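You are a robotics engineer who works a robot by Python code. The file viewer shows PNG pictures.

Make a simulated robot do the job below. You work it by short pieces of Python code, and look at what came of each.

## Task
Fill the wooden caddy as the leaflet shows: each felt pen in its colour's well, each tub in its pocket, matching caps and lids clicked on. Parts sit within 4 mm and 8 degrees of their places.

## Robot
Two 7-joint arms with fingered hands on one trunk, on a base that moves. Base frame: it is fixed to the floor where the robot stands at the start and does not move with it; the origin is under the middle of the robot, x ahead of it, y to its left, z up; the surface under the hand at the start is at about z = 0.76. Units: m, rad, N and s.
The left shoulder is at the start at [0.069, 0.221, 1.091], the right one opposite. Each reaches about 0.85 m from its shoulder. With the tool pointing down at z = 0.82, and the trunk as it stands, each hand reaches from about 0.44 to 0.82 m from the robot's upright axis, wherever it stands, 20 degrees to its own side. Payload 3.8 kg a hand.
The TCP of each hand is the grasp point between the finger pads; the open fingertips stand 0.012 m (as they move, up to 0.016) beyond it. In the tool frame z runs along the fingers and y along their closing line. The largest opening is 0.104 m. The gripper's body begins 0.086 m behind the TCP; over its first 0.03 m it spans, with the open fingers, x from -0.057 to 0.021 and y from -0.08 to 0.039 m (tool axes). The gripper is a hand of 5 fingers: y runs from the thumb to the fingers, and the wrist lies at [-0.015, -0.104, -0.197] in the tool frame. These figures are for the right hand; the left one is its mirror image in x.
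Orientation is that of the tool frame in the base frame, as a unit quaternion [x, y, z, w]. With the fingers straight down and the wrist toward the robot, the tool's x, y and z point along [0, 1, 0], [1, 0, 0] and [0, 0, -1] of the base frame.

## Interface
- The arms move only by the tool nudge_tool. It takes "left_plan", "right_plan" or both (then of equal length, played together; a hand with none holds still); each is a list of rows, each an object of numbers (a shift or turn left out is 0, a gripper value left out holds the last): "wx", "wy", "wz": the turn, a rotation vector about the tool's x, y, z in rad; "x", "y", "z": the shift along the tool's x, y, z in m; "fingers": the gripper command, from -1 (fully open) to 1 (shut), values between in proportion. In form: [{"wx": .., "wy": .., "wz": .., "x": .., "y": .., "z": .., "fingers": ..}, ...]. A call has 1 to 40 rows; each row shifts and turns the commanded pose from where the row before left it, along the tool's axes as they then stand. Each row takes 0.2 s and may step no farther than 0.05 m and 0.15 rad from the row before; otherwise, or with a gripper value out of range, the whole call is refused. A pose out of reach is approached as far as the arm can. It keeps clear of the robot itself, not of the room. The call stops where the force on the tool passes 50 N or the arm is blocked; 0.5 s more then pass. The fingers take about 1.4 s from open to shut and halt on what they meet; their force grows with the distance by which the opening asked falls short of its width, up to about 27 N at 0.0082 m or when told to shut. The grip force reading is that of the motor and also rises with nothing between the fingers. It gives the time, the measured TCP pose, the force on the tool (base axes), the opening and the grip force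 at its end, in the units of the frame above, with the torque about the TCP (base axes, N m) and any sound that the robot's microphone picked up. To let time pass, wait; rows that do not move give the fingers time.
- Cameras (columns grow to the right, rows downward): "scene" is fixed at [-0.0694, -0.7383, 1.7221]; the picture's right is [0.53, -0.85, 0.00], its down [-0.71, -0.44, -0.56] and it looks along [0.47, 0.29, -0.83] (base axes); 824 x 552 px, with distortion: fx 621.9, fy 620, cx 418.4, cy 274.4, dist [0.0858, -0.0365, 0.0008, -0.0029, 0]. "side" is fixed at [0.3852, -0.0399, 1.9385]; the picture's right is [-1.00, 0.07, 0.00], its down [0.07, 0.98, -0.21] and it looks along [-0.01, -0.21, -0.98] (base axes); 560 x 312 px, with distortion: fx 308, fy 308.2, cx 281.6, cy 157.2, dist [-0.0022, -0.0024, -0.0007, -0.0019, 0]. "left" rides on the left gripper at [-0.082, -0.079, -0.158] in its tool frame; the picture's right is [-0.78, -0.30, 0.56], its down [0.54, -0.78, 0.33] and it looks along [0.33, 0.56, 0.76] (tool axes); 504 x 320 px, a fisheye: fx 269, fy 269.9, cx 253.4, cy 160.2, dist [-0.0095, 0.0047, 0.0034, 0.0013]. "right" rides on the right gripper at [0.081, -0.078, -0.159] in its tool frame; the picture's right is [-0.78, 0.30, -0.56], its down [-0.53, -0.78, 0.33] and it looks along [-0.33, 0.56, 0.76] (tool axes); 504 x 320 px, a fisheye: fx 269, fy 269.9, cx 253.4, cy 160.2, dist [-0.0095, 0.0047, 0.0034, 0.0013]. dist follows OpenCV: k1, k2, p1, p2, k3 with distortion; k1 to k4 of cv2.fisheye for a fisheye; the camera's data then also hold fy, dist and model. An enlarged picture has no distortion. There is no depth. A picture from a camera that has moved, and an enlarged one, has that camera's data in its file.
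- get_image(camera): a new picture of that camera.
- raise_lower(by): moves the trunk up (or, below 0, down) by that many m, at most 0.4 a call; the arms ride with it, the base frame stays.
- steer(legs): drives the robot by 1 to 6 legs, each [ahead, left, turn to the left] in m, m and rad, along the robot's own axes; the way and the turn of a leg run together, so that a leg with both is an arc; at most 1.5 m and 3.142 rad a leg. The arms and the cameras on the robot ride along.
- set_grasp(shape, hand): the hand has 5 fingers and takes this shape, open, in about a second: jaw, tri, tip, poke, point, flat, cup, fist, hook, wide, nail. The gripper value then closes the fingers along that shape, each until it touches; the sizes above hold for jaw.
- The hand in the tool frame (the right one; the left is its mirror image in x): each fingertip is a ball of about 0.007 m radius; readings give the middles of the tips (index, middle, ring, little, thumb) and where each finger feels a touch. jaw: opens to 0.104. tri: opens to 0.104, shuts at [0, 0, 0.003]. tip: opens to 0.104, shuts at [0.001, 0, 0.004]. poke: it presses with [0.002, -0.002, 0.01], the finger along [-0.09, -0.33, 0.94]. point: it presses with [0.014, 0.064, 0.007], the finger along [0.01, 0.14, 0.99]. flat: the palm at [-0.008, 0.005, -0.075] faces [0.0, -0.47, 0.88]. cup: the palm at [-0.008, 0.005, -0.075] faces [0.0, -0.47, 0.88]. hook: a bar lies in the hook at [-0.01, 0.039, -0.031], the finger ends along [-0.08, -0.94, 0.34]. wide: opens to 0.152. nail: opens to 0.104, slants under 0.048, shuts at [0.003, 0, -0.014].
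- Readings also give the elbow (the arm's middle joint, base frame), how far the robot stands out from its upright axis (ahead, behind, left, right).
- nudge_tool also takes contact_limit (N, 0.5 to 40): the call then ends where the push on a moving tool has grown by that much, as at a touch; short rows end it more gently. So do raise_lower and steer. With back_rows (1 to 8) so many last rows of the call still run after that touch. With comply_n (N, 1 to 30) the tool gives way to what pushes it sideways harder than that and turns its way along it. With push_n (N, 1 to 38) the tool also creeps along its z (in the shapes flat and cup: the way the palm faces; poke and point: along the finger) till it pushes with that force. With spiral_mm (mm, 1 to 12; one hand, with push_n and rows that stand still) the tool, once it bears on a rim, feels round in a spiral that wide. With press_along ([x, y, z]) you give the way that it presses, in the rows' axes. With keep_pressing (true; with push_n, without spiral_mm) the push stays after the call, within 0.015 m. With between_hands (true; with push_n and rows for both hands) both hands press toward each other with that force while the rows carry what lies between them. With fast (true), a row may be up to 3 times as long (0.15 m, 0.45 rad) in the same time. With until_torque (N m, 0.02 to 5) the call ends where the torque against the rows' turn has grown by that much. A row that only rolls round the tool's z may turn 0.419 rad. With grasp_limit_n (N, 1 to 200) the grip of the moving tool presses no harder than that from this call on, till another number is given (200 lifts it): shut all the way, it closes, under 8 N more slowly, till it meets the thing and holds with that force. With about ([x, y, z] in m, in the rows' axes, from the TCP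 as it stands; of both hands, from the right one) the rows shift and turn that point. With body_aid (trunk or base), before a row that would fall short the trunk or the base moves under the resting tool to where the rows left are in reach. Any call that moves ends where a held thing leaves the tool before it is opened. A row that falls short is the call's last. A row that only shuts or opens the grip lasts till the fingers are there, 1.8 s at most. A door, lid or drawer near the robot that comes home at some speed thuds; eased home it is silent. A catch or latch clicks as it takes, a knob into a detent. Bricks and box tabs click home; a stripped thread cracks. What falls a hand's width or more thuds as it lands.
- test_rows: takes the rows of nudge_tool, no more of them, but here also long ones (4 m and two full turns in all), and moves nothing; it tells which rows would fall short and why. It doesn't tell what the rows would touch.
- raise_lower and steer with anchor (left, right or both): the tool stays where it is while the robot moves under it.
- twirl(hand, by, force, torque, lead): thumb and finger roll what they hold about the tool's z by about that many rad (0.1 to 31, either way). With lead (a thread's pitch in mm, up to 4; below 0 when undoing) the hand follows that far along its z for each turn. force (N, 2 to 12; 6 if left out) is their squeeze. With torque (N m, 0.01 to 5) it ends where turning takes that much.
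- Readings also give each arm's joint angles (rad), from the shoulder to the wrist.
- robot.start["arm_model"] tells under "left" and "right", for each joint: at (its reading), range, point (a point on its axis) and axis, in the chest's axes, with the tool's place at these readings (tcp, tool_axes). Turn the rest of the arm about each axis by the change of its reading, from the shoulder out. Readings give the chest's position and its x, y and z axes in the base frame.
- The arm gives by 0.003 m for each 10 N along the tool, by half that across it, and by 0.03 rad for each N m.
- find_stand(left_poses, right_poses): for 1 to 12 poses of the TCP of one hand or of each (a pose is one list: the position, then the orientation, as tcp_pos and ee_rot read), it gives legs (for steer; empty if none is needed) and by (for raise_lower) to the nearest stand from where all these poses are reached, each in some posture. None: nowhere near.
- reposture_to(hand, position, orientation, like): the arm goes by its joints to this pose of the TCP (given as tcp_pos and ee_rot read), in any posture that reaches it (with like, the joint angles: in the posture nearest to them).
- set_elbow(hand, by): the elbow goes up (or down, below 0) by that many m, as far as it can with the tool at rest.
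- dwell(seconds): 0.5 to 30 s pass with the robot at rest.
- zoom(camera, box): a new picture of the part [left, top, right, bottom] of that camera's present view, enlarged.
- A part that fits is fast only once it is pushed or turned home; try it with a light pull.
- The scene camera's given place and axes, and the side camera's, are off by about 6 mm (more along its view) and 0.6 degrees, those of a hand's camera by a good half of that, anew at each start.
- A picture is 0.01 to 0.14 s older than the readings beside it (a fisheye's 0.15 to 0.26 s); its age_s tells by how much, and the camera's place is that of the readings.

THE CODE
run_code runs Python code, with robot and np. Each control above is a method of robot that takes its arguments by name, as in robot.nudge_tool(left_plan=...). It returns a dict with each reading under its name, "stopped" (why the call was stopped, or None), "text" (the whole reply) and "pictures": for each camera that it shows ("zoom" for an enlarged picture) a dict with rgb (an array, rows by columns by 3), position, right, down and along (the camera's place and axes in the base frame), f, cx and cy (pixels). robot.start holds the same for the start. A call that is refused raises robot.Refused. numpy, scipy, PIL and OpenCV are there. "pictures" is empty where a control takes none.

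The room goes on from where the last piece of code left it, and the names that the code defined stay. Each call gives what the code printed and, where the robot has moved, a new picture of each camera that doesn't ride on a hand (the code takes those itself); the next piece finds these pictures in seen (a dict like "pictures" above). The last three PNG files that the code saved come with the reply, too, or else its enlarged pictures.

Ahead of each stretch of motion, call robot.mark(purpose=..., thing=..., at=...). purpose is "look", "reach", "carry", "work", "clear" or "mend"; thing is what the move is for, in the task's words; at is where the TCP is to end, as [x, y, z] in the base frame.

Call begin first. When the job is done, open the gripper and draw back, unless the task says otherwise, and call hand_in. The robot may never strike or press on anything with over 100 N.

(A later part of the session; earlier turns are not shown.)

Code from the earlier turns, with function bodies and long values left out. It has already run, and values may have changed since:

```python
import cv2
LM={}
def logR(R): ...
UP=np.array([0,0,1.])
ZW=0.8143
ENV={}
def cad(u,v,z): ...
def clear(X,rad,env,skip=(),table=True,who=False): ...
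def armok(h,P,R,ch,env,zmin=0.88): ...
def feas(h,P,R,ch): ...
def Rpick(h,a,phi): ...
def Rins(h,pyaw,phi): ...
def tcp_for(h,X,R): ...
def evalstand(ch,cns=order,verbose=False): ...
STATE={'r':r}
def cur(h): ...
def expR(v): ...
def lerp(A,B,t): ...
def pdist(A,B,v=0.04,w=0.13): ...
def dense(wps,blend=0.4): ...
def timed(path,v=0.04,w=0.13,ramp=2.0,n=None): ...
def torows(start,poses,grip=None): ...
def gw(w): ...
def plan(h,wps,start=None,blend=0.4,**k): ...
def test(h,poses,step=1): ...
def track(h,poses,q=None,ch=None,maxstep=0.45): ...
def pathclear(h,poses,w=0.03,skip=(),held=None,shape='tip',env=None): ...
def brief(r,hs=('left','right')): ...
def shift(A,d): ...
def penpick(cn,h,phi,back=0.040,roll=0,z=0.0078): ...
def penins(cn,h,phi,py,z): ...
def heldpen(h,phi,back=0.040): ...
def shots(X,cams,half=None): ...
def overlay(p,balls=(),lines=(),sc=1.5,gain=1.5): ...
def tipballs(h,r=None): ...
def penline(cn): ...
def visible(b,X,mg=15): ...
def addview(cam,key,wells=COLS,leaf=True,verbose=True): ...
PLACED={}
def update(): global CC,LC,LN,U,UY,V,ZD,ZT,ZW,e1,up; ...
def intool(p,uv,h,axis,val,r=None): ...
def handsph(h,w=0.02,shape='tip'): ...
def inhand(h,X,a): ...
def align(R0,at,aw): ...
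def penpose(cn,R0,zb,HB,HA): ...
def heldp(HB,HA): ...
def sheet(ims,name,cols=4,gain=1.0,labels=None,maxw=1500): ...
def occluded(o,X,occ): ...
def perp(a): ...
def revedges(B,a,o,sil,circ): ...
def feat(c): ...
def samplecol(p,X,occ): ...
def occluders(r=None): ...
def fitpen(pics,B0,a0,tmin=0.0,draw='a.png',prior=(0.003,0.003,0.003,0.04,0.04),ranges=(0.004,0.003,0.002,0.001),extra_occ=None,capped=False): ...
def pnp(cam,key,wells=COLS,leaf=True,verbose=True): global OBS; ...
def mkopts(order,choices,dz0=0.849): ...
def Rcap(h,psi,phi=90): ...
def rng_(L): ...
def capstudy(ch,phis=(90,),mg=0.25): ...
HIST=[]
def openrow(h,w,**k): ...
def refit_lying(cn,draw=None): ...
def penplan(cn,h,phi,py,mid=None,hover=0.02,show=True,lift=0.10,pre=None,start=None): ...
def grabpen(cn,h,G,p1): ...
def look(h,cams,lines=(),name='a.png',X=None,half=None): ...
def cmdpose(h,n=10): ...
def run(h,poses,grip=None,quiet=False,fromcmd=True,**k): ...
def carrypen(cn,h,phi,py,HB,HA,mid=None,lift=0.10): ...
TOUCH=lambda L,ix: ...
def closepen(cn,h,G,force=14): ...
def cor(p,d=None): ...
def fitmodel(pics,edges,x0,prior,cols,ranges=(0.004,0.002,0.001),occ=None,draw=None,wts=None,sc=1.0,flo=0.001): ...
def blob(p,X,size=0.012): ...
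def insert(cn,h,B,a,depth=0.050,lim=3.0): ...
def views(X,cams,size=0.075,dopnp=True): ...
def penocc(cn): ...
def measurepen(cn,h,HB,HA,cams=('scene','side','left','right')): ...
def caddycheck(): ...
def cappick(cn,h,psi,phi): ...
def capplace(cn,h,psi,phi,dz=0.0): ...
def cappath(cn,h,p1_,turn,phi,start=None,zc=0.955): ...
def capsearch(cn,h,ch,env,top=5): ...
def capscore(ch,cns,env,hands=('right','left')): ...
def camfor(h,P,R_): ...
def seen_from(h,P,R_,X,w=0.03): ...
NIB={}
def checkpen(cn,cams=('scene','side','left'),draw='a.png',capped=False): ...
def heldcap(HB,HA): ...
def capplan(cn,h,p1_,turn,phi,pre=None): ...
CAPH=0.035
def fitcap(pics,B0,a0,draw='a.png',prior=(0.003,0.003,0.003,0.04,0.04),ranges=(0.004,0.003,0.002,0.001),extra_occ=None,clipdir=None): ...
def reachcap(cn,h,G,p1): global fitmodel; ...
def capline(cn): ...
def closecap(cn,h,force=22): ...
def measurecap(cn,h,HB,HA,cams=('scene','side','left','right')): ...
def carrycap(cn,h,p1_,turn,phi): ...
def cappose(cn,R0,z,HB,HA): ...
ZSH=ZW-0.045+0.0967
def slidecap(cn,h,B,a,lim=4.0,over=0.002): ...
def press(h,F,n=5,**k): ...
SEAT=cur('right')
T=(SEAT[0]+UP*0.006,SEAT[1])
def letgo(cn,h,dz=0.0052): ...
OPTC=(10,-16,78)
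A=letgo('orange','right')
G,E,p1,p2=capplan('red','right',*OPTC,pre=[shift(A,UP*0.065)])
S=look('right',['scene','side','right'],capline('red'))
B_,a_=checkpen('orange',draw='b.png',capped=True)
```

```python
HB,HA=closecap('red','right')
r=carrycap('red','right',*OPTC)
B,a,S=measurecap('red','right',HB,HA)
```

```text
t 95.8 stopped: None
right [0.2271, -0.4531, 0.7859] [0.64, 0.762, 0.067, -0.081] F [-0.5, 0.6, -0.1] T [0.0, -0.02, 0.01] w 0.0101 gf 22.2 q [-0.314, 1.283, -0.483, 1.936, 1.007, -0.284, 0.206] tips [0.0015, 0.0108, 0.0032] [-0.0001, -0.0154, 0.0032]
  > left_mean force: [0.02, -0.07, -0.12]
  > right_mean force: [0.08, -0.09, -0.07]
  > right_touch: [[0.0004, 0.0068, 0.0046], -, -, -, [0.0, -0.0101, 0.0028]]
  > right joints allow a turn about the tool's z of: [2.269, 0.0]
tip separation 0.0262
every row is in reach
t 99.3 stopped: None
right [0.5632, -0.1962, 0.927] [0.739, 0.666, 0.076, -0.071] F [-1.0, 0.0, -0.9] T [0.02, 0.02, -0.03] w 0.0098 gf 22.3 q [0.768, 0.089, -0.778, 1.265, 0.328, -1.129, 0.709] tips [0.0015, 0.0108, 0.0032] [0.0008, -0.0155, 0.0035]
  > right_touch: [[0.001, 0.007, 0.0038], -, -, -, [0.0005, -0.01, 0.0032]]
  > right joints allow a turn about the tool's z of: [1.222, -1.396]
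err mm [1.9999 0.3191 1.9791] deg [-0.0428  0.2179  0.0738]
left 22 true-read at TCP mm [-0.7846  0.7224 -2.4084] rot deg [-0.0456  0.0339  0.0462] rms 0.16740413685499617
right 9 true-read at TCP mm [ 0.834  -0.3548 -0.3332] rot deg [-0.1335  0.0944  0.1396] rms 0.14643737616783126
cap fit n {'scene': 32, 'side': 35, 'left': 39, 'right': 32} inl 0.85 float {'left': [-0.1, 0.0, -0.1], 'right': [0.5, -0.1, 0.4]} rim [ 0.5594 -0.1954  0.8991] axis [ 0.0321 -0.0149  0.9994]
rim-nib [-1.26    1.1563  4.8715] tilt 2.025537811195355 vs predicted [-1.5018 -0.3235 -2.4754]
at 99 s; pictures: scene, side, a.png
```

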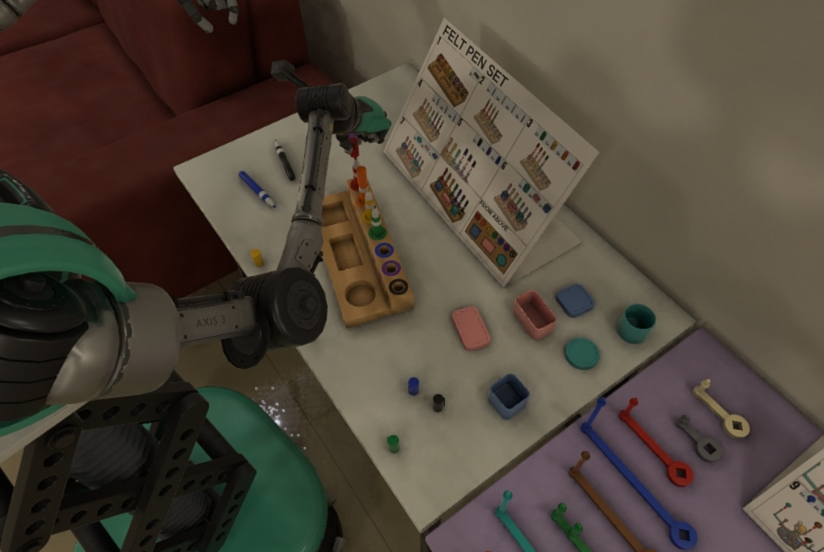

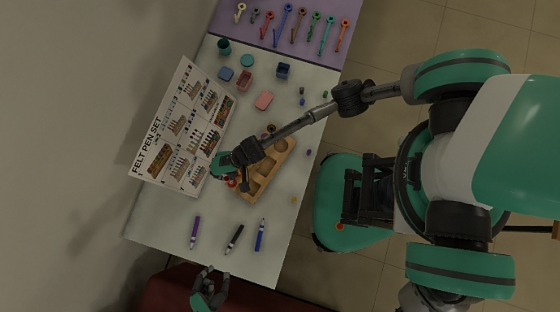

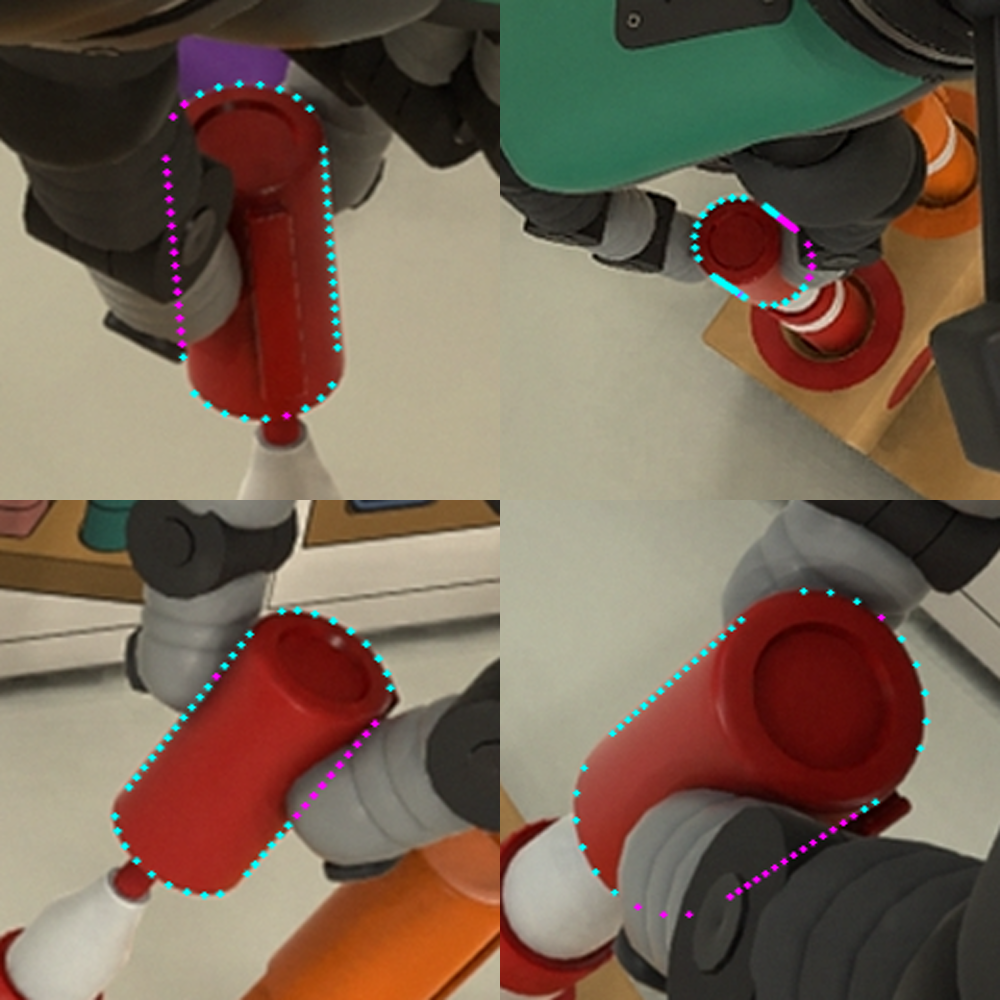

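```python
def run(h,poses,grip=None,quiet=False,mix=0.0,**k):
    C=cmdpose(h,6); M=cur(h)[0]; st=(C*(1-mix)+M*mix,cur(h)[1])
    rows=torows(st,poses,grip)
    for i in range(0,len(rows),40):
        r=robot.nudge_tool(**{h+'_plan':rows[i:i+40]},**k); STATE['r']=r; HIST.append((h,poses[-1],r))
        if r['stopped']: break
    if not quiet:
        brief(r,(h,)); P,R_=cur(h); print('C-M before',(C-M)*1000,'err mm',(P-poses[-1][0])*1000,'deg',np.degrees(logR(R_@poses[-1][1].T)))
    return r
def slidecap(cn,h,B,a,lim=4.0,over=0.001):
    HB,HA=inhand(h,B,a); R_=cur(h)[1]
    A=cappose(cn,R_,min(B[2]-0.002,NIB[cn][2]+0.002),HB,HA); E=cappose(cn,R_,ZSH-over,HB,HA)
    robot.mark(purpose='work',thing=cn+' cap',at=list(map(float,E[0]+UP*over)))
    r=run(h,[A]+[lerp(A,E,t) for t in np.linspace(0,1,7)[1:]],contact_limit=lim,mix=0.4); P,R_=cur(h); X=P+R_@HB; d=(X-np.r_[LM['well_'+cn][:2],ZSH])*1000; print('rim rel. seat',d); return HB,HA,d
def pullcheck(cn,h,cams=('scene','left')):
    T=shift(cur(h),UP*0.006); r=run(h,[T,T])
    S=views(LM['well_'+cn]+UP*0.045,cams,0.05,dopnp=False)
    B_,a_=fitpen(S,LM['well_'+cn]-UP*0.043,UP.copy(),tmin=0.049,draw='b.png',prior=(0.0005,0.0005,0.004,0.005,0.005),extra_occ=penocc(cn),capped=True,ranges=(0.004,0.002,0.001)); lift=(B_[2]-ZW+0.046); print('pen lifted by mm',lift*1000); return lift
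def capon(cn,h,B,a):
    HB,HA,d=slidecap(cn,h,B,a)
    assert d[2]<4.5,'cap stopped high'
    r=press(h,14); assert 'snap' in r['text'] or 'click' in r['text'],'no click'
    lift=pullcheck(cn,h); PLACED[cn]=True; ENV.pop('cap_'+cn); update(); return lift
lift=capon('red','right',B,a)
A=shift(cur('right'),-UP*0.005)
for opt in [(110,-156,90),(125,-156,90)]:
    print(opt); G,E,p1,p2=capplan('yellow','right',*opt,pre=[shift(A,UP*0.065)])
```

```text
t 101.3 stopped: None
right [0.5628, -0.1964, 0.8941] [0.738, 0.667, 0.084, -0.057] F [-0.5, -1.0, 1.3] T [0.0, 0.01, -0.04] w 0.0099 gf 21.9 q [0.731, 0.084, -0.798, 1.216, 0.276, -1.03, 0.719] tips [0.0015, 0.0108, 0.0032] [0.0008, -0.0155, 0.0035]
  > right_touch: [[0.0009, 0.0063, 0.0034], -, -, -, [0.0007, -0.0095, 0.0032]]
  > right joints allow a turn about the tool's z of: [1.222, -1.222]
C-M before [-1.5182 -0.1169 -2.1803] err mm [-0.9302  0.0269 -0.0803] deg [ 0.2775  0.0746 -0.0221]
rim rel. seat [-1.1338 -0.3492 -1.0745]
t 102.5 stopped: None
right [0.5649, -0.1961, 0.8918] [0.738, 0.667, 0.086, -0.054] F [0.3, -0.4, 12.6] T [0.03, 0.04, 0.04] w 0.0098 gf 21.5 q [0.728, 0.08, -0.798, 1.201, 0.274, -1.012, 0.717] tips [0.0015, 0.0108, 0.0032] [0.0008, -0.0155, 0.0035]
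  > left_mean force: [-0.18, 0.05, -0.26]
  > right_mean force: [-0.41, -0.1, 9.0]
  > right_touch: [[0.0011, 0.0067, 0.0036], -, -, -, [0.0009, -0.01, 0.0032]]
  > right joints allow a turn about the tool's z of: [1.222, -1.222]
  > heard: snap
moved mm [ 2.1  0.3 -2.3]
t 103.4 stopped: None
right [0.5653, -0.1967, 0.8965] [0.738, 0.667, 0.084, -0.056] F [-0.6, 0.3, -0.1] T [0.0, 0.02, 0.0] w 0.0099 gf 21.9 q [0.737, 0.079, -0.792, 1.211, 0.276, -1.037, 0.716] tips [0.0015, 0.0108, 0.0032] [0.0008, -0.0155, 0.0035]
  > right_touch: [[0.0013, 0.0065, 0.004], -, -, -, [0.0007, -0.0103, 0.0033]]
  > right joints allow a turn about the tool's z of: [1.222, -1.222]
C-M before [-0.8763 -0.2931 -8.526 ] err mm [ 0.4 -0.6 -1.3] deg [0.0163 0.3221 0.0321]
pen fit n {'scene': 20, 'left': 42} inl 0.94 float {'left': [1.2, 0.3, 0.8]} butt [ 0.5604 -0.1954  0.7742] axis [ 0.0092 -0.0023  1.    ]
pen lifted by mm 4.749406794257352
(110, -156, 90)
21 25 every row is in reach
[0.45 0.46 0.49 0.51 0.54 0.56 0.57 0.58 0.59 0.59 0.59 0.59 0.59 0.58 0.57 0.56 0.53 0.49 0.51 0.49 0.49 0.49 0.51 0.5  0.53 0.57 0.61 0.64 0.65
 0.67 0.67 0.68 0.68 0.67 0.66 0.63 0.59 0.55 0.51 0.47 0.42 0.38 0.34 0.3  0.31 0.33 0.42]
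reach [(0, 'pen_red'), (20, 'pen_red'), (35, 'pen_red'), (29, 'pen_red')] (28, 'pen_red')
carry [(37, 'held:table'), (72, 'held:table'), (85, 'held:table'), (92, 'held:table'), (99, 'held:table'), (106, 'held:table'), (106, 'held:deck'), (105, 'pen_orange'), (98, 'pen_orange'), (93, 'pen_orange'), (91, 'pen_orange'), (90, 'pen_orange'), (86, 'pen_orange'), (77, 'pen_orange'), (70, 'pen_orange'), (63, 'pen_orange'), (57, 'held:pen_yellow'), (49, 'held:pen_yellow'), (42, 'held:pen_yellow'), (36, 'held:pen_yellow'), (31, 'held:pen_yellow'), (27, 'held:pen_yellow'), (11, 'held:pen_yellow'), (2, 'held:pen_yellow')]
end [(22, 'pen_green')]
(125, -156, 90)
23 25 every row is in reach
[0.49 0.5  0.53 0.56 0.58 0.6  0.61 0.62 0.62 0.63 0.62 0.62 0.61 0.6  0.59 0.57 0.55 0.5  0.45 0.41 0.44 0.44 0.43 0.44 0.44 0.41 0.45 0.49 0.54
 0.58 0.62 0.65 0.68 0.71 0.72 0.72 0.72 0.71 0.69 0.66 0.63 0.59 0.55 0.51 0.47 0.43 0.44 0.46 0.54]
reach [(0, 'pen_red'), (20, 'pen_red'), (36, 'pen_red'), (30, 'pen_red')] (28, 'pen_red')
carry [(37, 'held:table'), (72, 'held:table'), (85, 'held:table'), (92, 'held:table'), (99, 'held:table'), (106, 'held:table'), (106, 'held:deck'), (108, 'held:deck'), (101, 'pen_orange'), (94, 'pen_orange'), (89, 'pen_orange'), (87, 'pen_orange'), (87, 'pen_orange'), (80, 'held:pen_yellow'), (72, 'held:pen_yellow'), (64, 'held:pen_yellow'), (57, 'held:pen_yellow'), (49, 'held:pen_yellow'), (42, 'held:pen_yellow'), (36, 'held:pen_yellow'), (31, 'held:pen_yellow'), (27, 'held:pen_yellow'), (11, 'held:pen_yellow'), (2, 'held:pen_yellow')]
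end [(24, 'pen_green')]
at 103 s; pictures: scene, side, b.png
```

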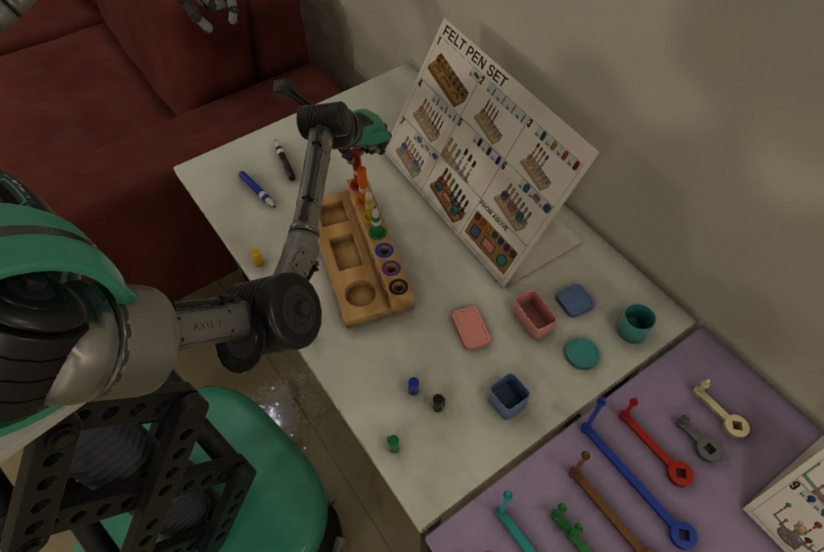

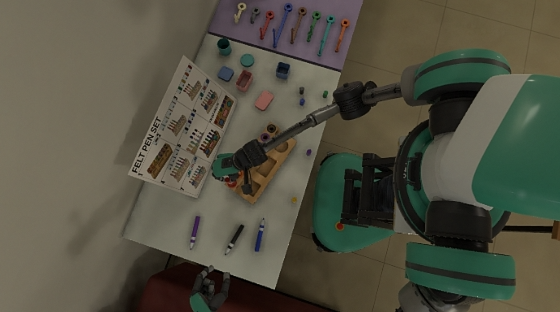

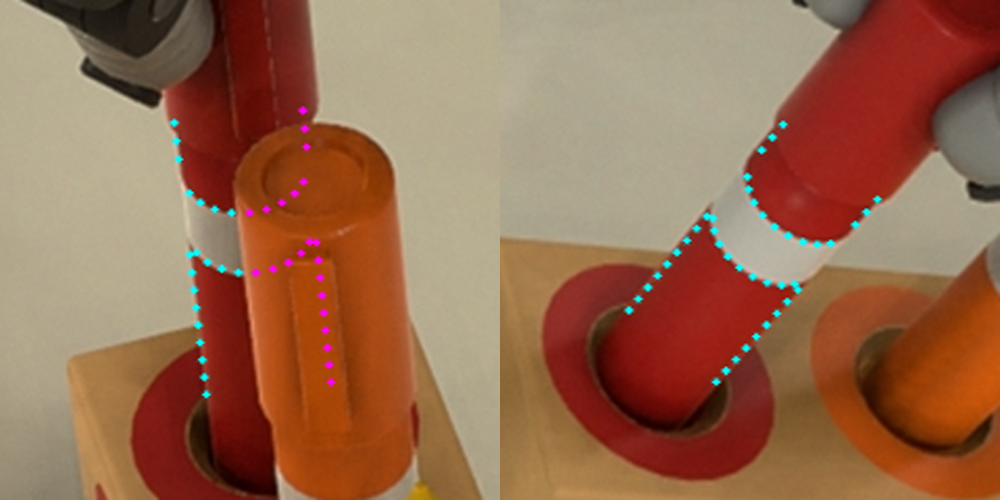

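```python
A=letgo('red','right',0.005)
OPTC=(120,-156,90)
G,E,p1,p2=capplan('yellow','right',*OPTC,pre=[shift(A,UP*0.065)])
robot.mark(purpose='reach',thing='yellow cap',at=list(map(float,G[0])))
r=run('right',p1)
S=look('right',['scene','side','right'],capline('yellow'))
```

```text
t 105.5 stopped: None
right [0.5669, -0.1965, 0.8913] [0.738, 0.667, 0.084, -0.056] F [0.0, 0.0, -1.0] T [0.0, 0.03, -0.02] w 0.0323 gf 0.0 q [0.733, 0.075, -0.794, 1.196, 0.272, -1.019, 0.714] tips [0.0001, 0.0246, 0.0042] [0.0001, -0.0243, 0.0029]
  > left_mean force: [-0.16, -0.16, -0.07]
  > right_mean force: [-0.11, -0.17, 0.91]
  > right joints allow a turn about the tool's z of: [1.222, -1.222]
22 25 every row is in reach
[0.45 0.46 0.48 0.51 0.53 0.55 0.56 0.57 0.58 0.58 0.58 0.58 0.57 0.56 0.55 0.54 0.5  0.45 0.41 0.44 0.44 0.43 0.44 0.44 0.41 0.44 0.49 0.53 0.57
 0.61 0.64 0.66 0.67 0.67 0.67 0.67 0.66 0.64 0.61 0.58 0.54 0.51 0.47 0.42 0.38 0.39 0.42 0.48]
reach [(-2, 'pen_red'), (16, 'pen_red'), (36, 'pen_red'), (30, 'pen_red')] (28, 'pen_red')
carry [(37, 'held:table'), (72, 'held:table'), (85, 'held:table'), (92, 'held:table'), (99, 'held:table'), (106, 'held:table'), (106, 'held:deck'), (108, 'held:deck'), (100, 'pen_orange'), (93, 'pen_orange'), (89, 'pen_orange'), (88, 'pen_orange'), (87, 'pen_orange'), (79, 'pen_orange'), (71, 'pen_orange'), (64, 'pen_orange'), (57, 'held:pen_yellow'), (49, 'held:pen_yellow'), (42, 'held:pen_yellow'), (36, 'held:pen_yellow'), (31, 'held:pen_yellow'), (27, 'held:pen_yellow'), (11, 'held:pen_yellow'), (2, 'held:pen_yellow')]
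end [(24, 'pen_green')]
t 110.4 stopped: None
right [0.3371, -0.1191, 0.7845] [-0.258, 0.966, -0.002, 0.001] F [0.0, 0.5, -0.4] T [-0.01, 0.03, -0.01] w 0.0323 gf 0.1 q [0.721, 0.133, -1.15, 1.136, 1.335, -1.337, -1.548] tips [0.0001, 0.0246, 0.0042] [0.0001, -0.0243, 0.0029]
  > right joints allow a turn about the tool's z of: [2.269, -1.047]
C-M before [-1.571  -0.2349 -0.1265] err mm [0.0361 0.2665 0.0511] deg [-0.1917 -0.17   -0.0929]
at 110 s; pictures: scene, side, a.png
```

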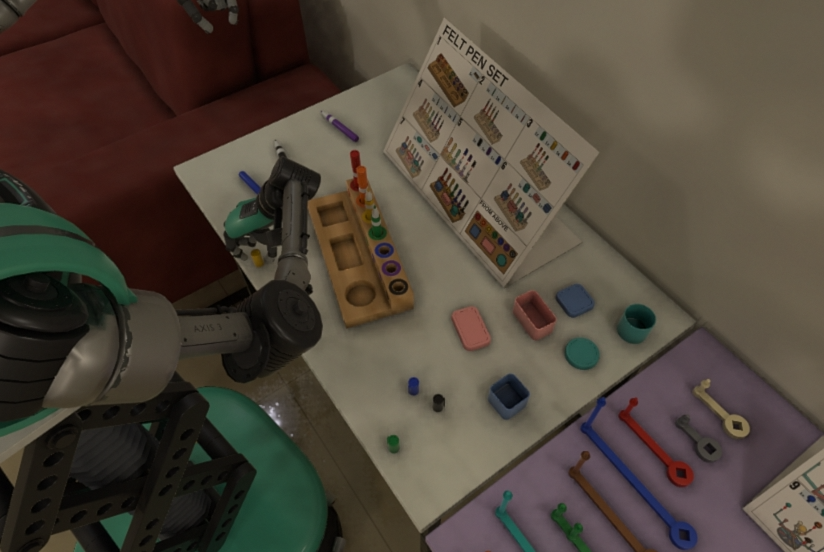

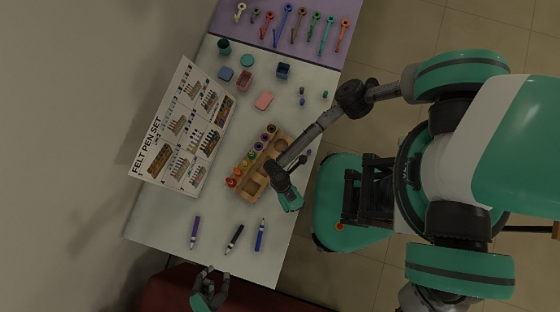

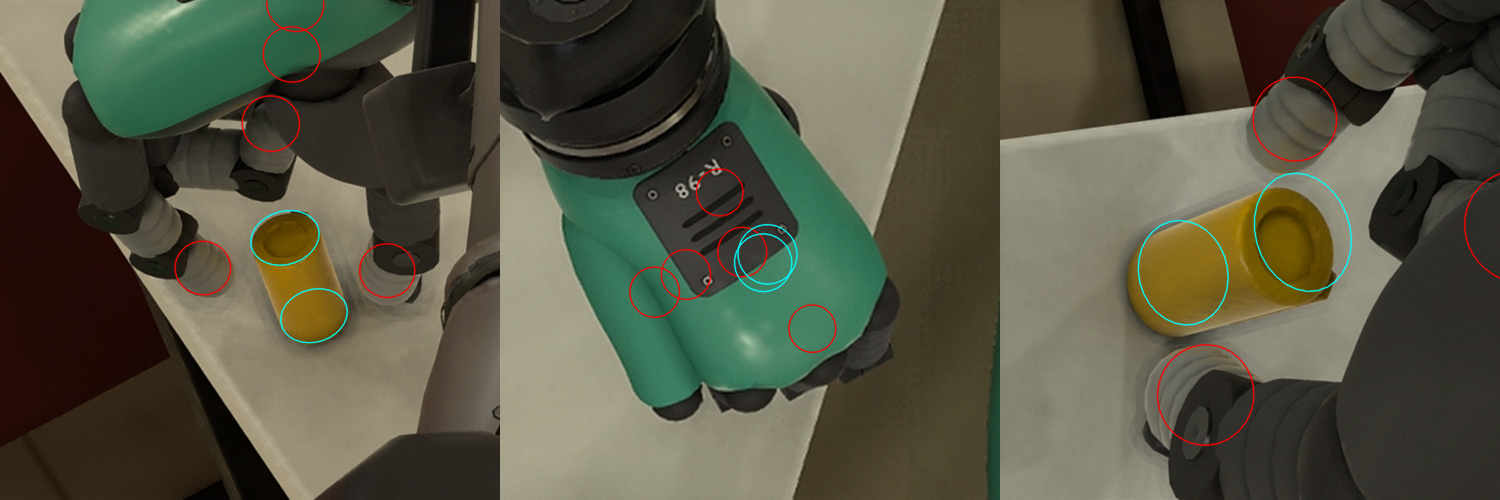

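```python
HB,HA=closecap('yellow','right')
r=carrycap('yellow','right',*OPTC)
B,a,S=measurecap('yellow','right',HB,HA)
```

```text
t 111.9 stopped: None
right [0.3373, -0.1194, 0.7847] [-0.258, 0.966, -0.002, 0.001] F [-0.5, 1.6, 0.5] T [-0.01, 0.02, 0.0] w 0.0098 gf 22.2 q [0.721, 0.134, -1.15, 1.138, 1.333, -1.337, -1.546] tips [0.0008, 0.0098, 0.0035] [-0.0012, -0.0159, 0.003]
  > left_mean force: [0.11, 0.16, -0.06]
  > right_mean force: [0.26, 0.09, -0.02]
  > right_touch: [[0.0003, 0.0064, 0.0038], -, -, -, [-0.0008, -0.011, 0.0028]]
  > right joints allow a turn about the tool's z of: [2.269, -1.047]
tip separation 0.0257
every row is in reach
t 117.4 stopped: None
right [0.509, -0.2608, 0.9254] [0.891, 0.455, 0.001, 0.0] F [0.1, 0.4, 0.1] T [-0.01, 0.02, -0.01] w 0.0095 gf 21.9 q [0.684, 0.096, -0.803, 1.447, -0.066, -1.59, 1.141] tips [0.0008, 0.0098, 0.0035] [0.0011, -0.0144, 0.0031]
  > right_touch: [[0.0007, 0.0057, 0.0035], -, -, -, [0.0011, -0.0103, 0.0031]]
  > right joints allow a turn about the tool's z of: [1.222, -2.443]
C-M before [ 0.55    0.1466 -1.1163] err mm [0.5644 0.5688 0.2511] deg [ 0.052  -0.1021  0.1034]
left 27 true-read at TCP mm [-0.8306  0.5981 -2.2398] rot deg [-0.0479  0.0309  0.0406] rms 0.1515053611055439
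right 14 true-read at TCP mm [-0.5038 -0.6404  1.9371] rot deg [ 0.0251  0.0814 -0.104 ] rms 0.13100543290440636
cap fit n {'scene': 22, 'side': 8, 'left': 37, 'right': 37} inl 0.95 float {'left': [0.5, 0.3, -0.6], 'right': [0.9, -0.1, 0.3]} rim [ 0.5061 -0.2599  0.9018] axis [ 0.0335 -0.0302  0.999 ]
rim-nib [-1.7765  1.3016  7.3455] tilt 2.5856493479210836 vs predicted [-0.79   -1.3445  0.6951]
at 117 s; pictures: scene, side, a.png
```

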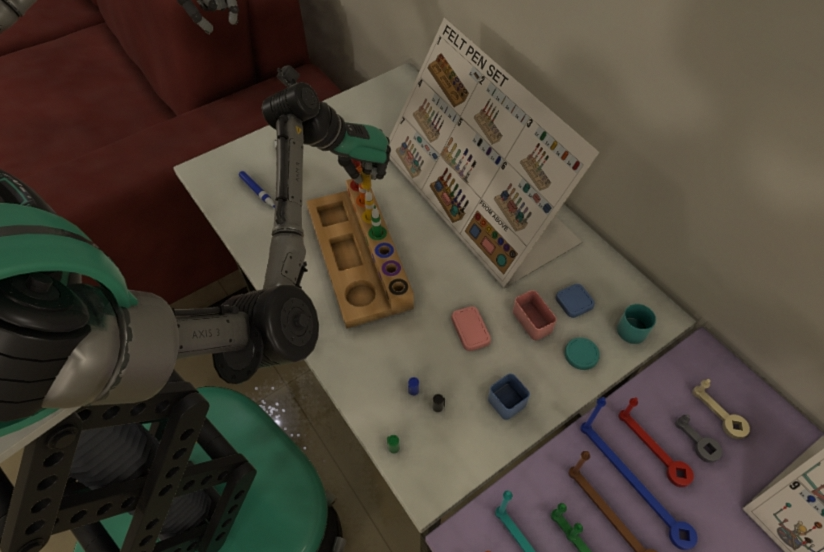

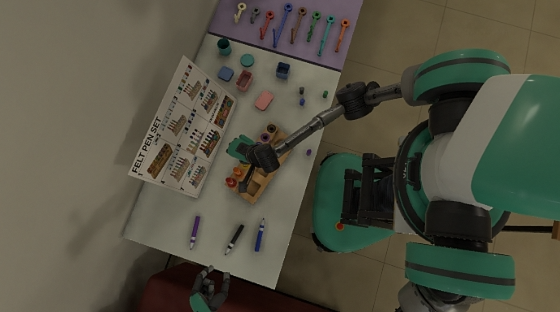

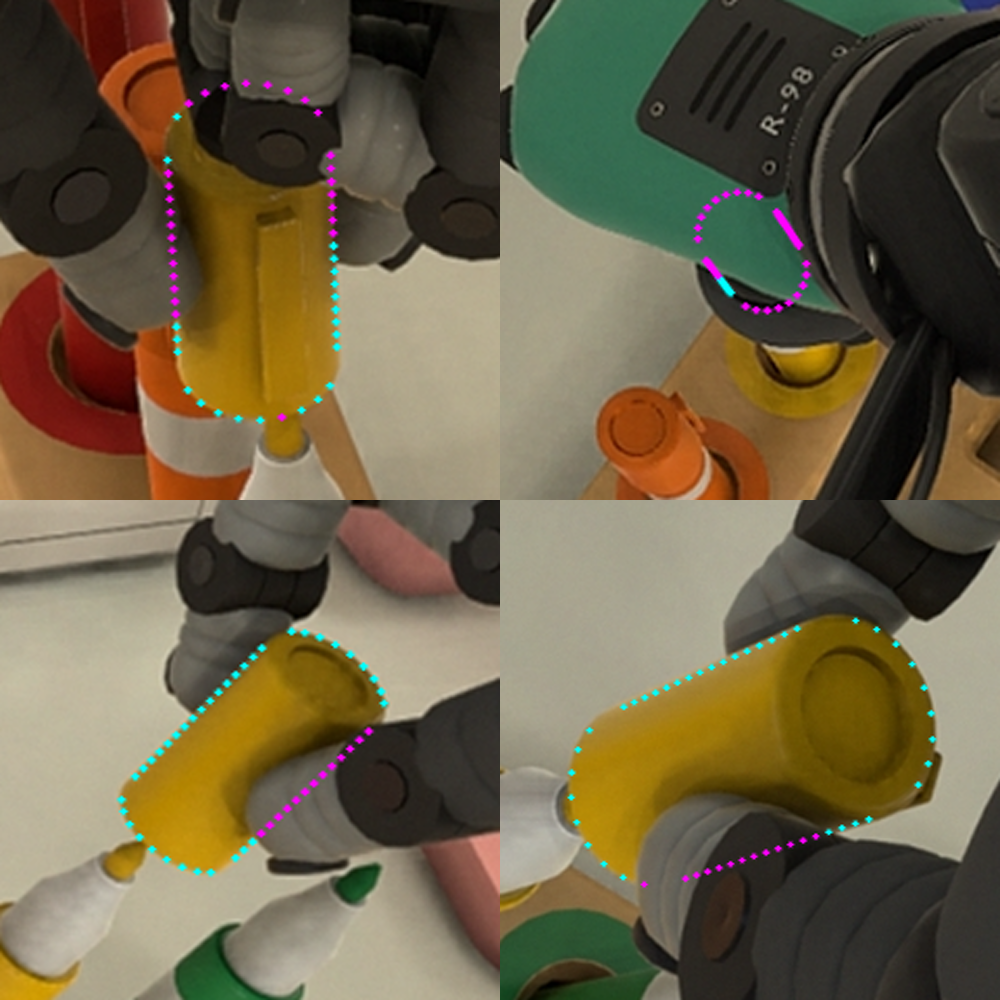

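```python
lift=capon('yellow','right',B,a)
A=shift(cur('right'),-UP*0.005)
def capplan(cn,h,p1_,turn,phi,pre=None,verbose=True):
    G,E,p2=cappath(cn,h,p1_,turn,phi); s=cur(h); y=s[1][:,1]; psi0=np.degrees(np.arctan2(y[1],y[0])); mids=[]
    if abs(p1_-psi0)>120:
        a=(pre[-1][0] if pre else s[0]); b=G[0]+UP*0.075; X=(a+b)/2; X[2]=max(a[2],b[2])-0.005; mids=[(X,Rcap(h,(p1_+psi0)/2,phi))]
    p1=plan(h,(pre or [])+mids+[shift(G,UP*0.075),G],blend=0.35)
    allp=p1+p2+[shift(E,-UP*0.036)]
    print(len(p1),len(p2),test(h,p1),'|',test(h,allp)); q,m=track(h,allp); print(np.round(m,2) if q is not None else ('no continuous path at',m,len(allp)))
    HB,HA=G[1].T@(LM['cap_'+cn]-UP*CAPH-G[0]),G[1].T@UP
    pc=pathclear(h,p1,0.032,skip=('cap_'+cn,)); print('reach',pc[:4],min(pc[3:])); pc=pathclear(h,p2[1:],0.018,skip=('cap_'+cn,),held=heldcap(HB,HA)); print('carry',min(pc[:-2]))
    print('end',pathclear(h,allp[-1:],0.028,skip=('pen_'+cn,)))
    return G,E,p1,p2
for opt in [(140,-221,90),(-20,139,90),(0,139,90)]:
    print(opt); G,E,p1,p2=capplan('green','right',*opt,pre=[shift(A,UP*0.065)])
```

```text
t 119.1 stopped: None
right [0.5102, -0.2612, 0.8911] [0.89, 0.455, 0.01, 0.021] F [0.0, 0.1, 0.7] T [0.02, 0.04, -0.01] w 0.0094 gf 22.7 q [0.654, 0.108, -0.857, 1.393, -0.119, -1.497, 1.206] tips [0.0008, 0.0098, 0.0035] [-0.001, -0.0152, 0.0016]
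  > right_touch: [[0.0012, 0.0073, 0.0044], -, -, -, [0.001, -0.0099, 0.0035]]
  > right joints allow a turn about the tool's z of: [1.047, -2.443]
C-M before [-0.679  -0.5352  0.0977] err mm [-0.041   0.0512  1.293 ] deg [ 0.0562 -0.0926  0.0521]
rim rel. seat [-0.2588 -0.0642  0.2898]
t 120.3 stopped: None
right [0.5116, -0.2608, 0.8897] [0.89, 0.454, 0.012, 0.022] F [-0.9, 0.4, 13.5] T [0.05, 0.07, 0.0] w 0.0095 gf 22.4 q [0.653, 0.106, -0.857, 1.382, -0.124, -1.484, 1.21] tips [0.0008, 0.0098, 0.0035] [-0.001, -0.0152, 0.0016]
  > left_mean force: [0.21, 0.16, 0.04]
  > right_mean force: [-0.3, 0.35, 9.57]
  > right_touch: [[0.0021, 0.0075, 0.0037], -, -, -, [-0.0017, -0.0103, 0.0037]]
  > right joints allow a turn about the tool's z of: [1.047, -2.269]
  > heard: snap
moved mm [ 1.4  0.4 -1.4]
t 121.0 stopped: None
right [0.5117, -0.2617, 0.8962] [0.89, 0.455, 0.009, 0.021] F [-0.8, 0.2, 0.7] T [0.01, 0.0, -0.01] w 0.0096 gf 22.0 q [0.658, 0.105, -0.852, 1.4, -0.12, -1.51, 1.199] tips [0.0008, 0.0098, 0.0035] [0.0002, -0.0152, 0.0017]
  > right_touch: [[0.0014, 0.0072, 0.0047], -, -, -, [0.0012, -0.01, 0.0028]]
  > right joints allow a turn about the tool's z of: [1.047, -2.443]
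C-M before [-0.908  -1.0778 -8.5902] err mm [ 0.1 -0.9  0.5] deg [-0.0555  0.3608  0.0959]
pen fit n {'scene': 24, 'left': 42} inl 0.92 float {'left': [1.2, 0.2, 0.9]} butt [ 0.5076 -0.2605  0.7752] axis [ 0.0074 -0.0031  1.    ]
pen lifted by mm 5.79091259250715
(140, -221, 90)
29 34 every row is in reach | every row is in reach
[0.48 0.42 0.41 0.45 0.5  0.55 0.59 0.55 0.52 0.51 0.5  0.51 0.53 0.48 0.47 0.47 0.46 0.45 0.43 0.42 0.4  0.39 0.32 0.31 0.31 0.27 0.29 0.33 0.34
 0.33 0.29 0.27 0.32 0.32 0.38 0.39 0.4  0.41 0.43 0.44 0.45 0.46 0.47 0.47 0.45 0.42 0.39 0.37 0.36 0.35 0.37 0.39 0.43 0.42 0.38 0.33 0.28 0.25
 0.21 0.16 0.12 0.11 0.12 0.12]
reach [(1, 'pen_yellow'), (21, 'pen_yellow'), (42, 'pen_yellow'), (44, 'pen_yellow')] (32, 'table')
carry (27, 'held:pen_green')
end [(11, 'pen_yellow')]
(-20, 139, 90)
16 23 every row is in reach | every row is in reach
('no continuous path at', 39, 40)
reach [(1, 'pen_yellow'), (21, 'pen_yellow'), (40, 'pen_yellow'), (39, 'pen_green')] (32, 'table')
carry (28, 'held:pen_green')
end [(9, 'pen_yellow')]
(0, 139, 90)
16 23 every row is in reach | right hand would fall short: row 38, 40 (row 38: the arm is stretched; short by 0.014 m and 0.052 rad; the last pose is in reach with the trunk moved by -0.05 m; with body_aid the robot looks for a place from which the rows are in reach)
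('no continuous path at', 37, 40)
reach [(1, 'pen_yellow'), (21, 'pen_yellow'), (40, 'pen_yellow'), (38, 'pen_green')] (32, 'table')
carry (28, 'held:pen_green')
end [(13, 'pen_yellow')]
at 121 s; pictures: scene, side, b.png
```

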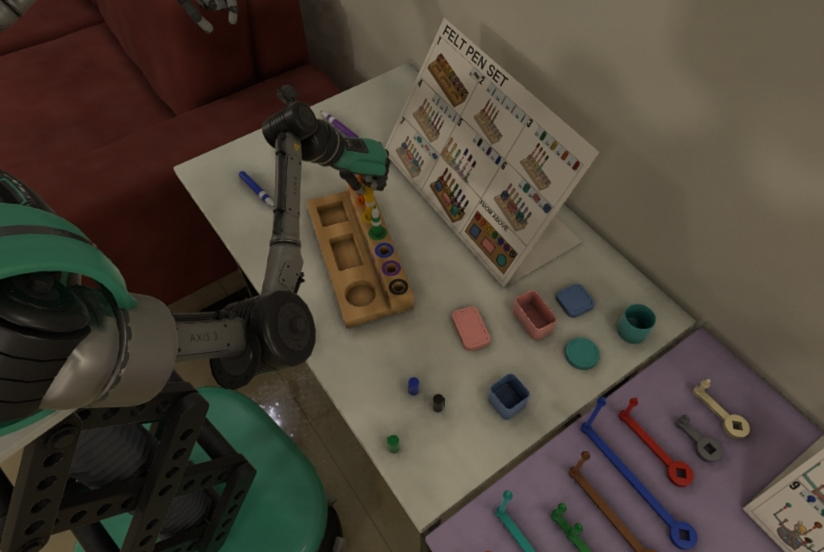

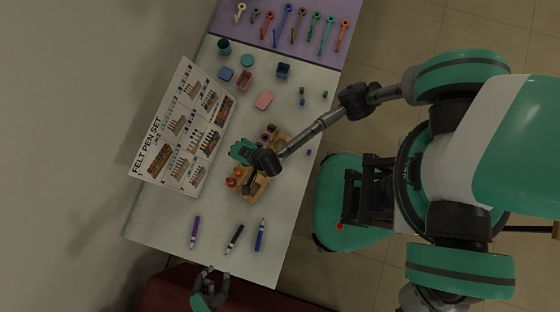

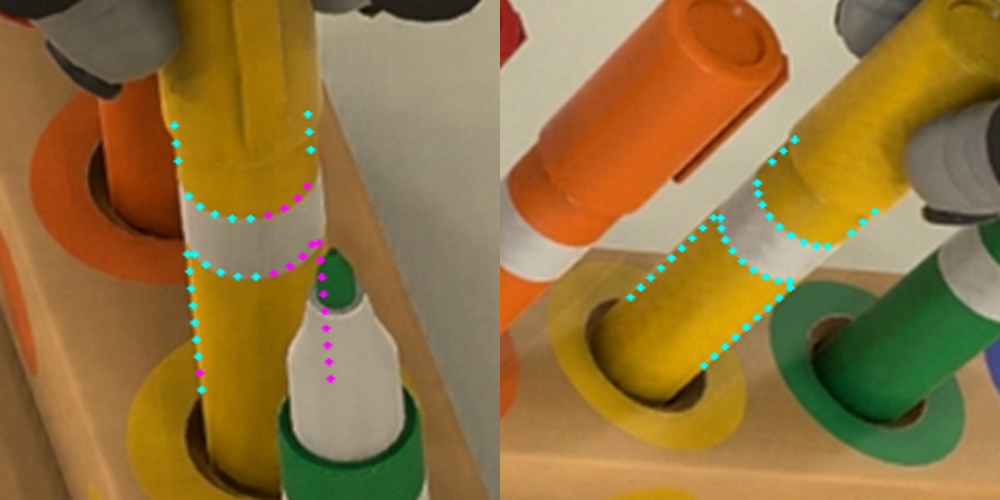

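```python
for opt in [(-30,139,90),(-30,139,80),(-20,139,78),(-10,139,72),(150,-221,80),(145,-221,75)]:
    print(opt); G,E,p1,p2=capplan('green','right',*opt,pre=[shift(A,UP*0.065)])
```

```text
(-30, 139, 90)
16 23 every row is in reach | every row is in reach
[0.48 0.42 0.38 0.39 0.42 0.45 0.41 0.32 0.26 0.21 0.18 0.17 0.19 0.28 0.38 0.41 0.38 0.28 0.2  0.18 0.19 0.21 0.23 0.26 0.3  0.35 0.4  0.47 0.44
 0.4  0.36 0.33 0.29 0.26 0.23 0.21 0.19 0.22 0.24 0.21]
reach [(1, 'pen_yellow'), (21, 'pen_yellow'), (41, 'pen_yellow'), (39, 'pen_green')] (32, 'table')
carry (28, 'held:pen_green')
end [(8, 'pen_yellow')]
(-30, 139, 80)
16 23 every row is in reach | right hand would fall short: row 38, 40 (row 38: the arm is stretched; short by 0.009 m and 0.035 rad; the last pose is in reach with the trunk moved by -0.15 m; with body_aid the robot looks for a place from which the rows are in reach)
('no continuous path at', 37, 40)
reach [(1, 'pen_yellow'), (21, 'pen_yellow'), (41, 'pen_yellow'), (39, 'pen_green')] (32, 'table')
carry (28, 'held:pen_green')
end [(2, 'pen_yellow')]
(-20, 139, 78)
16 23 every row is in reach | right hand would fall short: row 37, 38, 40 (row 37: the arm is stretched; short by 0.008 m and 0.052 rad; the last pose is in reach with the trunk moved by -0.2 m; with body_aid the robot looks for a place from which the rows are in reach)
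('no continuous path at', 36, 40)
reach [(1, 'pen_yellow'), (21, 'pen_yellow'), (40, 'pen_yellow'), (38, 'pen_green')] (32, 'table')
carry (28, 'held:pen_green')
end [(1, 'pen_yellow')]
(-10, 139, 72)
16 23 every row is in reach | right hand would fall short: row 36, 37, 38, 40 (row 36: the arm is stretched; short by 0.014 m and 0.087 rad; the last pose is in reach with the trunk moved by -0.25 m; with body_aid the robot looks for a place from which the rows are in reach)
('no continuous path at', 35, 40)
reach [(1, 'pen_yellow'), (21, 'pen_yellow'), (40, 'pen_yellow'), (38, 'pen_green')] (31, 'table')
carry (28, 'held:pen_green')
end [(-1, 'pen_yellow')]
(150, -221, 80)
30 34 every row is in reach | every row is in reach
[0.48 0.41 0.41 0.46 0.51 0.56 0.59 0.6  0.59 0.59 0.57 0.52 0.46 0.45 0.44 0.42 0.41 0.39 0.37 0.35 0.34 0.27 0.26 0.27 0.22 0.18 0.21 0.24 0.28
 0.3  0.28 0.24 0.21 0.24 0.28 0.27 0.26 0.32 0.33 0.34 0.42 0.43 0.45 0.46 0.47 0.48 0.49 0.49 0.5  0.49 0.46 0.44 0.43 0.43 0.44 0.46 0.49 0.45
 0.4  0.34 0.29 0.24 0.24 0.26 0.32]
reach [(1, 'pen_yellow'), (21, 'pen_yellow'), (42, 'pen_yellow'), (43, 'pen_yellow')] (32, 'table')
carry (27, 'held:pen_green')
end [(17, 'pen_yellow')]
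(145, -221, 75)
30 34 every row is in reach | every row is in reach
[0.48 0.42 0.41 0.46 0.51 0.55 0.59 0.61 0.61 0.59 0.56 0.51 0.45 0.44 0.42 0.4  0.38 0.36 0.34 0.32 0.31 0.3  0.3  0.3  0.25 0.22 0.19 0.22 0.27
 0.28 0.27 0.22 0.2  0.22 0.26 0.25 0.25 0.31 0.31 0.33 0.4  0.42 0.44 0.46 0.47 0.48 0.5  0.5  0.51 0.5  0.47 0.44 0.42 0.42 0.42 0.44 0.48 0.48
 0.43 0.37 0.31 0.25 0.25 0.28 0.33]
reach [(1, 'pen_yellow'), (20, 'pen_yellow'), (42, 'pen_yellow'), (43, 'pen_yellow')] (31, 'table')
carry (27, 'held:pen_green')
end [(15, 'pen_yellow')]
at 121 s; pictures: scene, side
```

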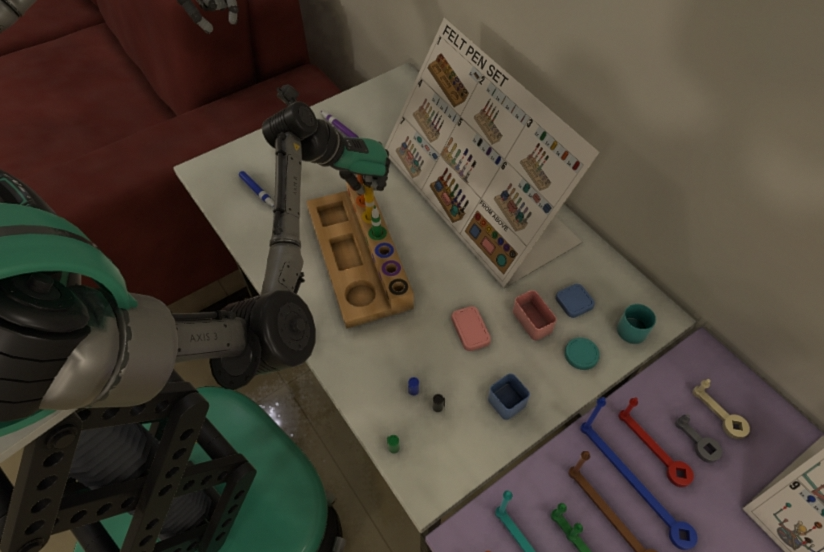

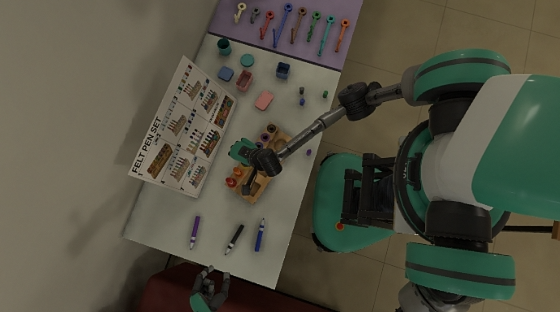

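```python
for opt in [(-30,139,100),(-20,139,102),(-10,139,105)]:
    print(opt); G,E,p1,p2=capplan('green','right',*opt,pre=[shift(A,UP*0.065)])
```

```text
(-30, 139, 100)
16 23 every row is in reach | every row is in reach
[0.48 0.42 0.37 0.37 0.4  0.41 0.43 0.35 0.28 0.23 0.19 0.16 0.17 0.26 0.36 0.39 0.36 0.26 0.17 0.15 0.14 0.15 0.16 0.19 0.22 0.25 0.3  0.36 0.42
 0.45 0.41 0.38 0.35 0.32 0.29 0.26 0.23 0.25 0.27 0.34]
reach [(1, 'pen_yellow'), (21, 'pen_yellow'), (41, 'pen_yellow'), (39, 'pen_green')] (32, 'table')
carry (28, 'held:pen_green')
end [(15, 'pen_yellow')]
(-20, 139, 102)
16 23 every row is in reach | every row is in reach
[0.48 0.42 0.38 0.39 0.42 0.44 0.42 0.34 0.27 0.22 0.18 0.16 0.17 0.27 0.36 0.39 0.36 0.27 0.17 0.15 0.15 0.16 0.18 0.21 0.24 0.28 0.33 0.39 0.46
 0.46 0.42 0.38 0.34 0.31 0.27 0.24 0.21 0.22 0.24 0.31]
reach [(1, 'pen_yellow'), (21, 'pen_yellow'), (40, 'pen_yellow'), (39, 'pen_green')] (31, 'table')
carry (28, 'held:pen_green')
end [(18, 'pen_yellow')]
(-10, 139, 105)
16 23 every row is in reach | every row is in reach
[0.48 0.42 0.38 0.4  0.44 0.47 0.41 0.33 0.26 0.21 0.17 0.16 0.17 0.27 0.36 0.39 0.36 0.27 0.18 0.16 0.16 0.17 0.19 0.22 0.26 0.3  0.35 0.42 0.49
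 0.48 0.43 0.39 0.35 0.31 0.27 0.23 0.19 0.2  0.22 0.28]
reach [(1, 'pen_yellow'), (21, 'pen_yellow'), (40, 'pen_yellow'), (38, 'pen_green')] (31, 'table')
carry (28, 'held:pen_green')
end [(22, 'pen_yellow')]
at 121 s; pictures: scene, side
```

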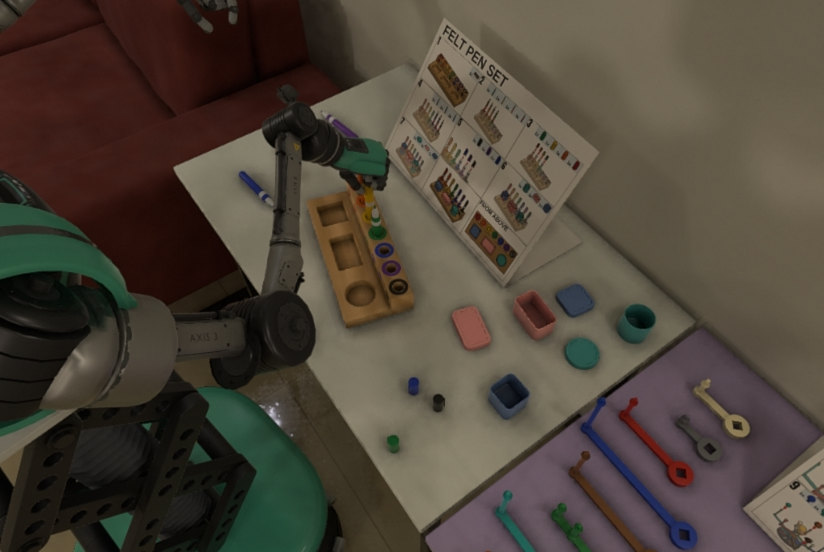

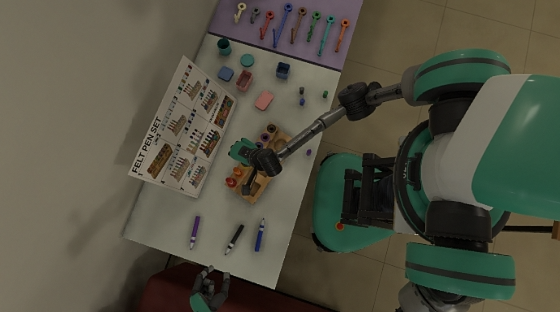

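```python
A=letgo('yellow','right',0.0058)
OPTC=(-22,139,100)
G,E,p1,p2=capplan('green','right',*OPTC,pre=[shift(A,UP*0.065)])
robot.mark(purpose='reach',thing='green cap',at=list(map(float,G[0])))
r=run('right',p1)
S=look('right',['scene','side','right'],capline('green'))
```

```text
t 122.9 stopped: None
right [0.5111, -0.2619, 0.8899] [0.89, 0.455, 0.009, 0.021] F [1.0, 1.3, -0.2] T [-0.02, 0.02, -0.03] w 0.0331 gf 0.1 q [0.654, 0.103, -0.852, 1.384, -0.122, -1.494, 1.203] tips [-0.0003, 0.0231, 0.0035] [0.0011, -0.0241, 0.0029]
  > left_mean force: [-0.22, -0.03, 0.21]
  > right_mean force: [-0.18, -0.09, 0.3]
  > right joints allow a turn about the tool's z of: [1.047, -2.443]
16 23 every row is in reach | every row is in reach
[0.48 0.44 0.38 0.39 0.42 0.44 0.42 0.34 0.27 0.22 0.18 0.16 0.17 0.27 0.36 0.39 0.36 0.27 0.17 0.15 0.16 0.17 0.19 0.21 0.25 0.29 0.34 0.4  0.47
 0.45 0.41 0.37 0.34 0.3  0.27 0.24 0.21 0.22 0.24 0.31]
reach [(1, 'pen_yellow'), (16, 'pen_yellow'), (38, 'pen_yellow'), (37, 'pen_green')] (32, 'table')
carry (28, 'held:pen_green')
end [(16, 'pen_yellow')]
t 126.5 stopped: None
right [0.1751, -0.5306, 0.7838] [0.827, 0.556, -0.073, 0.048] F [0.6, -0.6, -0.3] T [-0.03, -0.01, -0.03] w 0.0332 gf 0.1 q [-0.483, 1.346, -0.494, 2.122, -0.152, -0.895, 1.532] tips [-0.0003, 0.0231, 0.0035] [0.0011, -0.0241, 0.0029]
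  > right joints allow a turn about the tool's z of: [2.269, -0.698]
C-M before [0.3771 0.0379 0.7035] err mm [-1.7637  0.8604 -0.6554] deg [ 0.0196  0.1023 -0.1823]
at 126 s; pictures: scene, side, a.png
```

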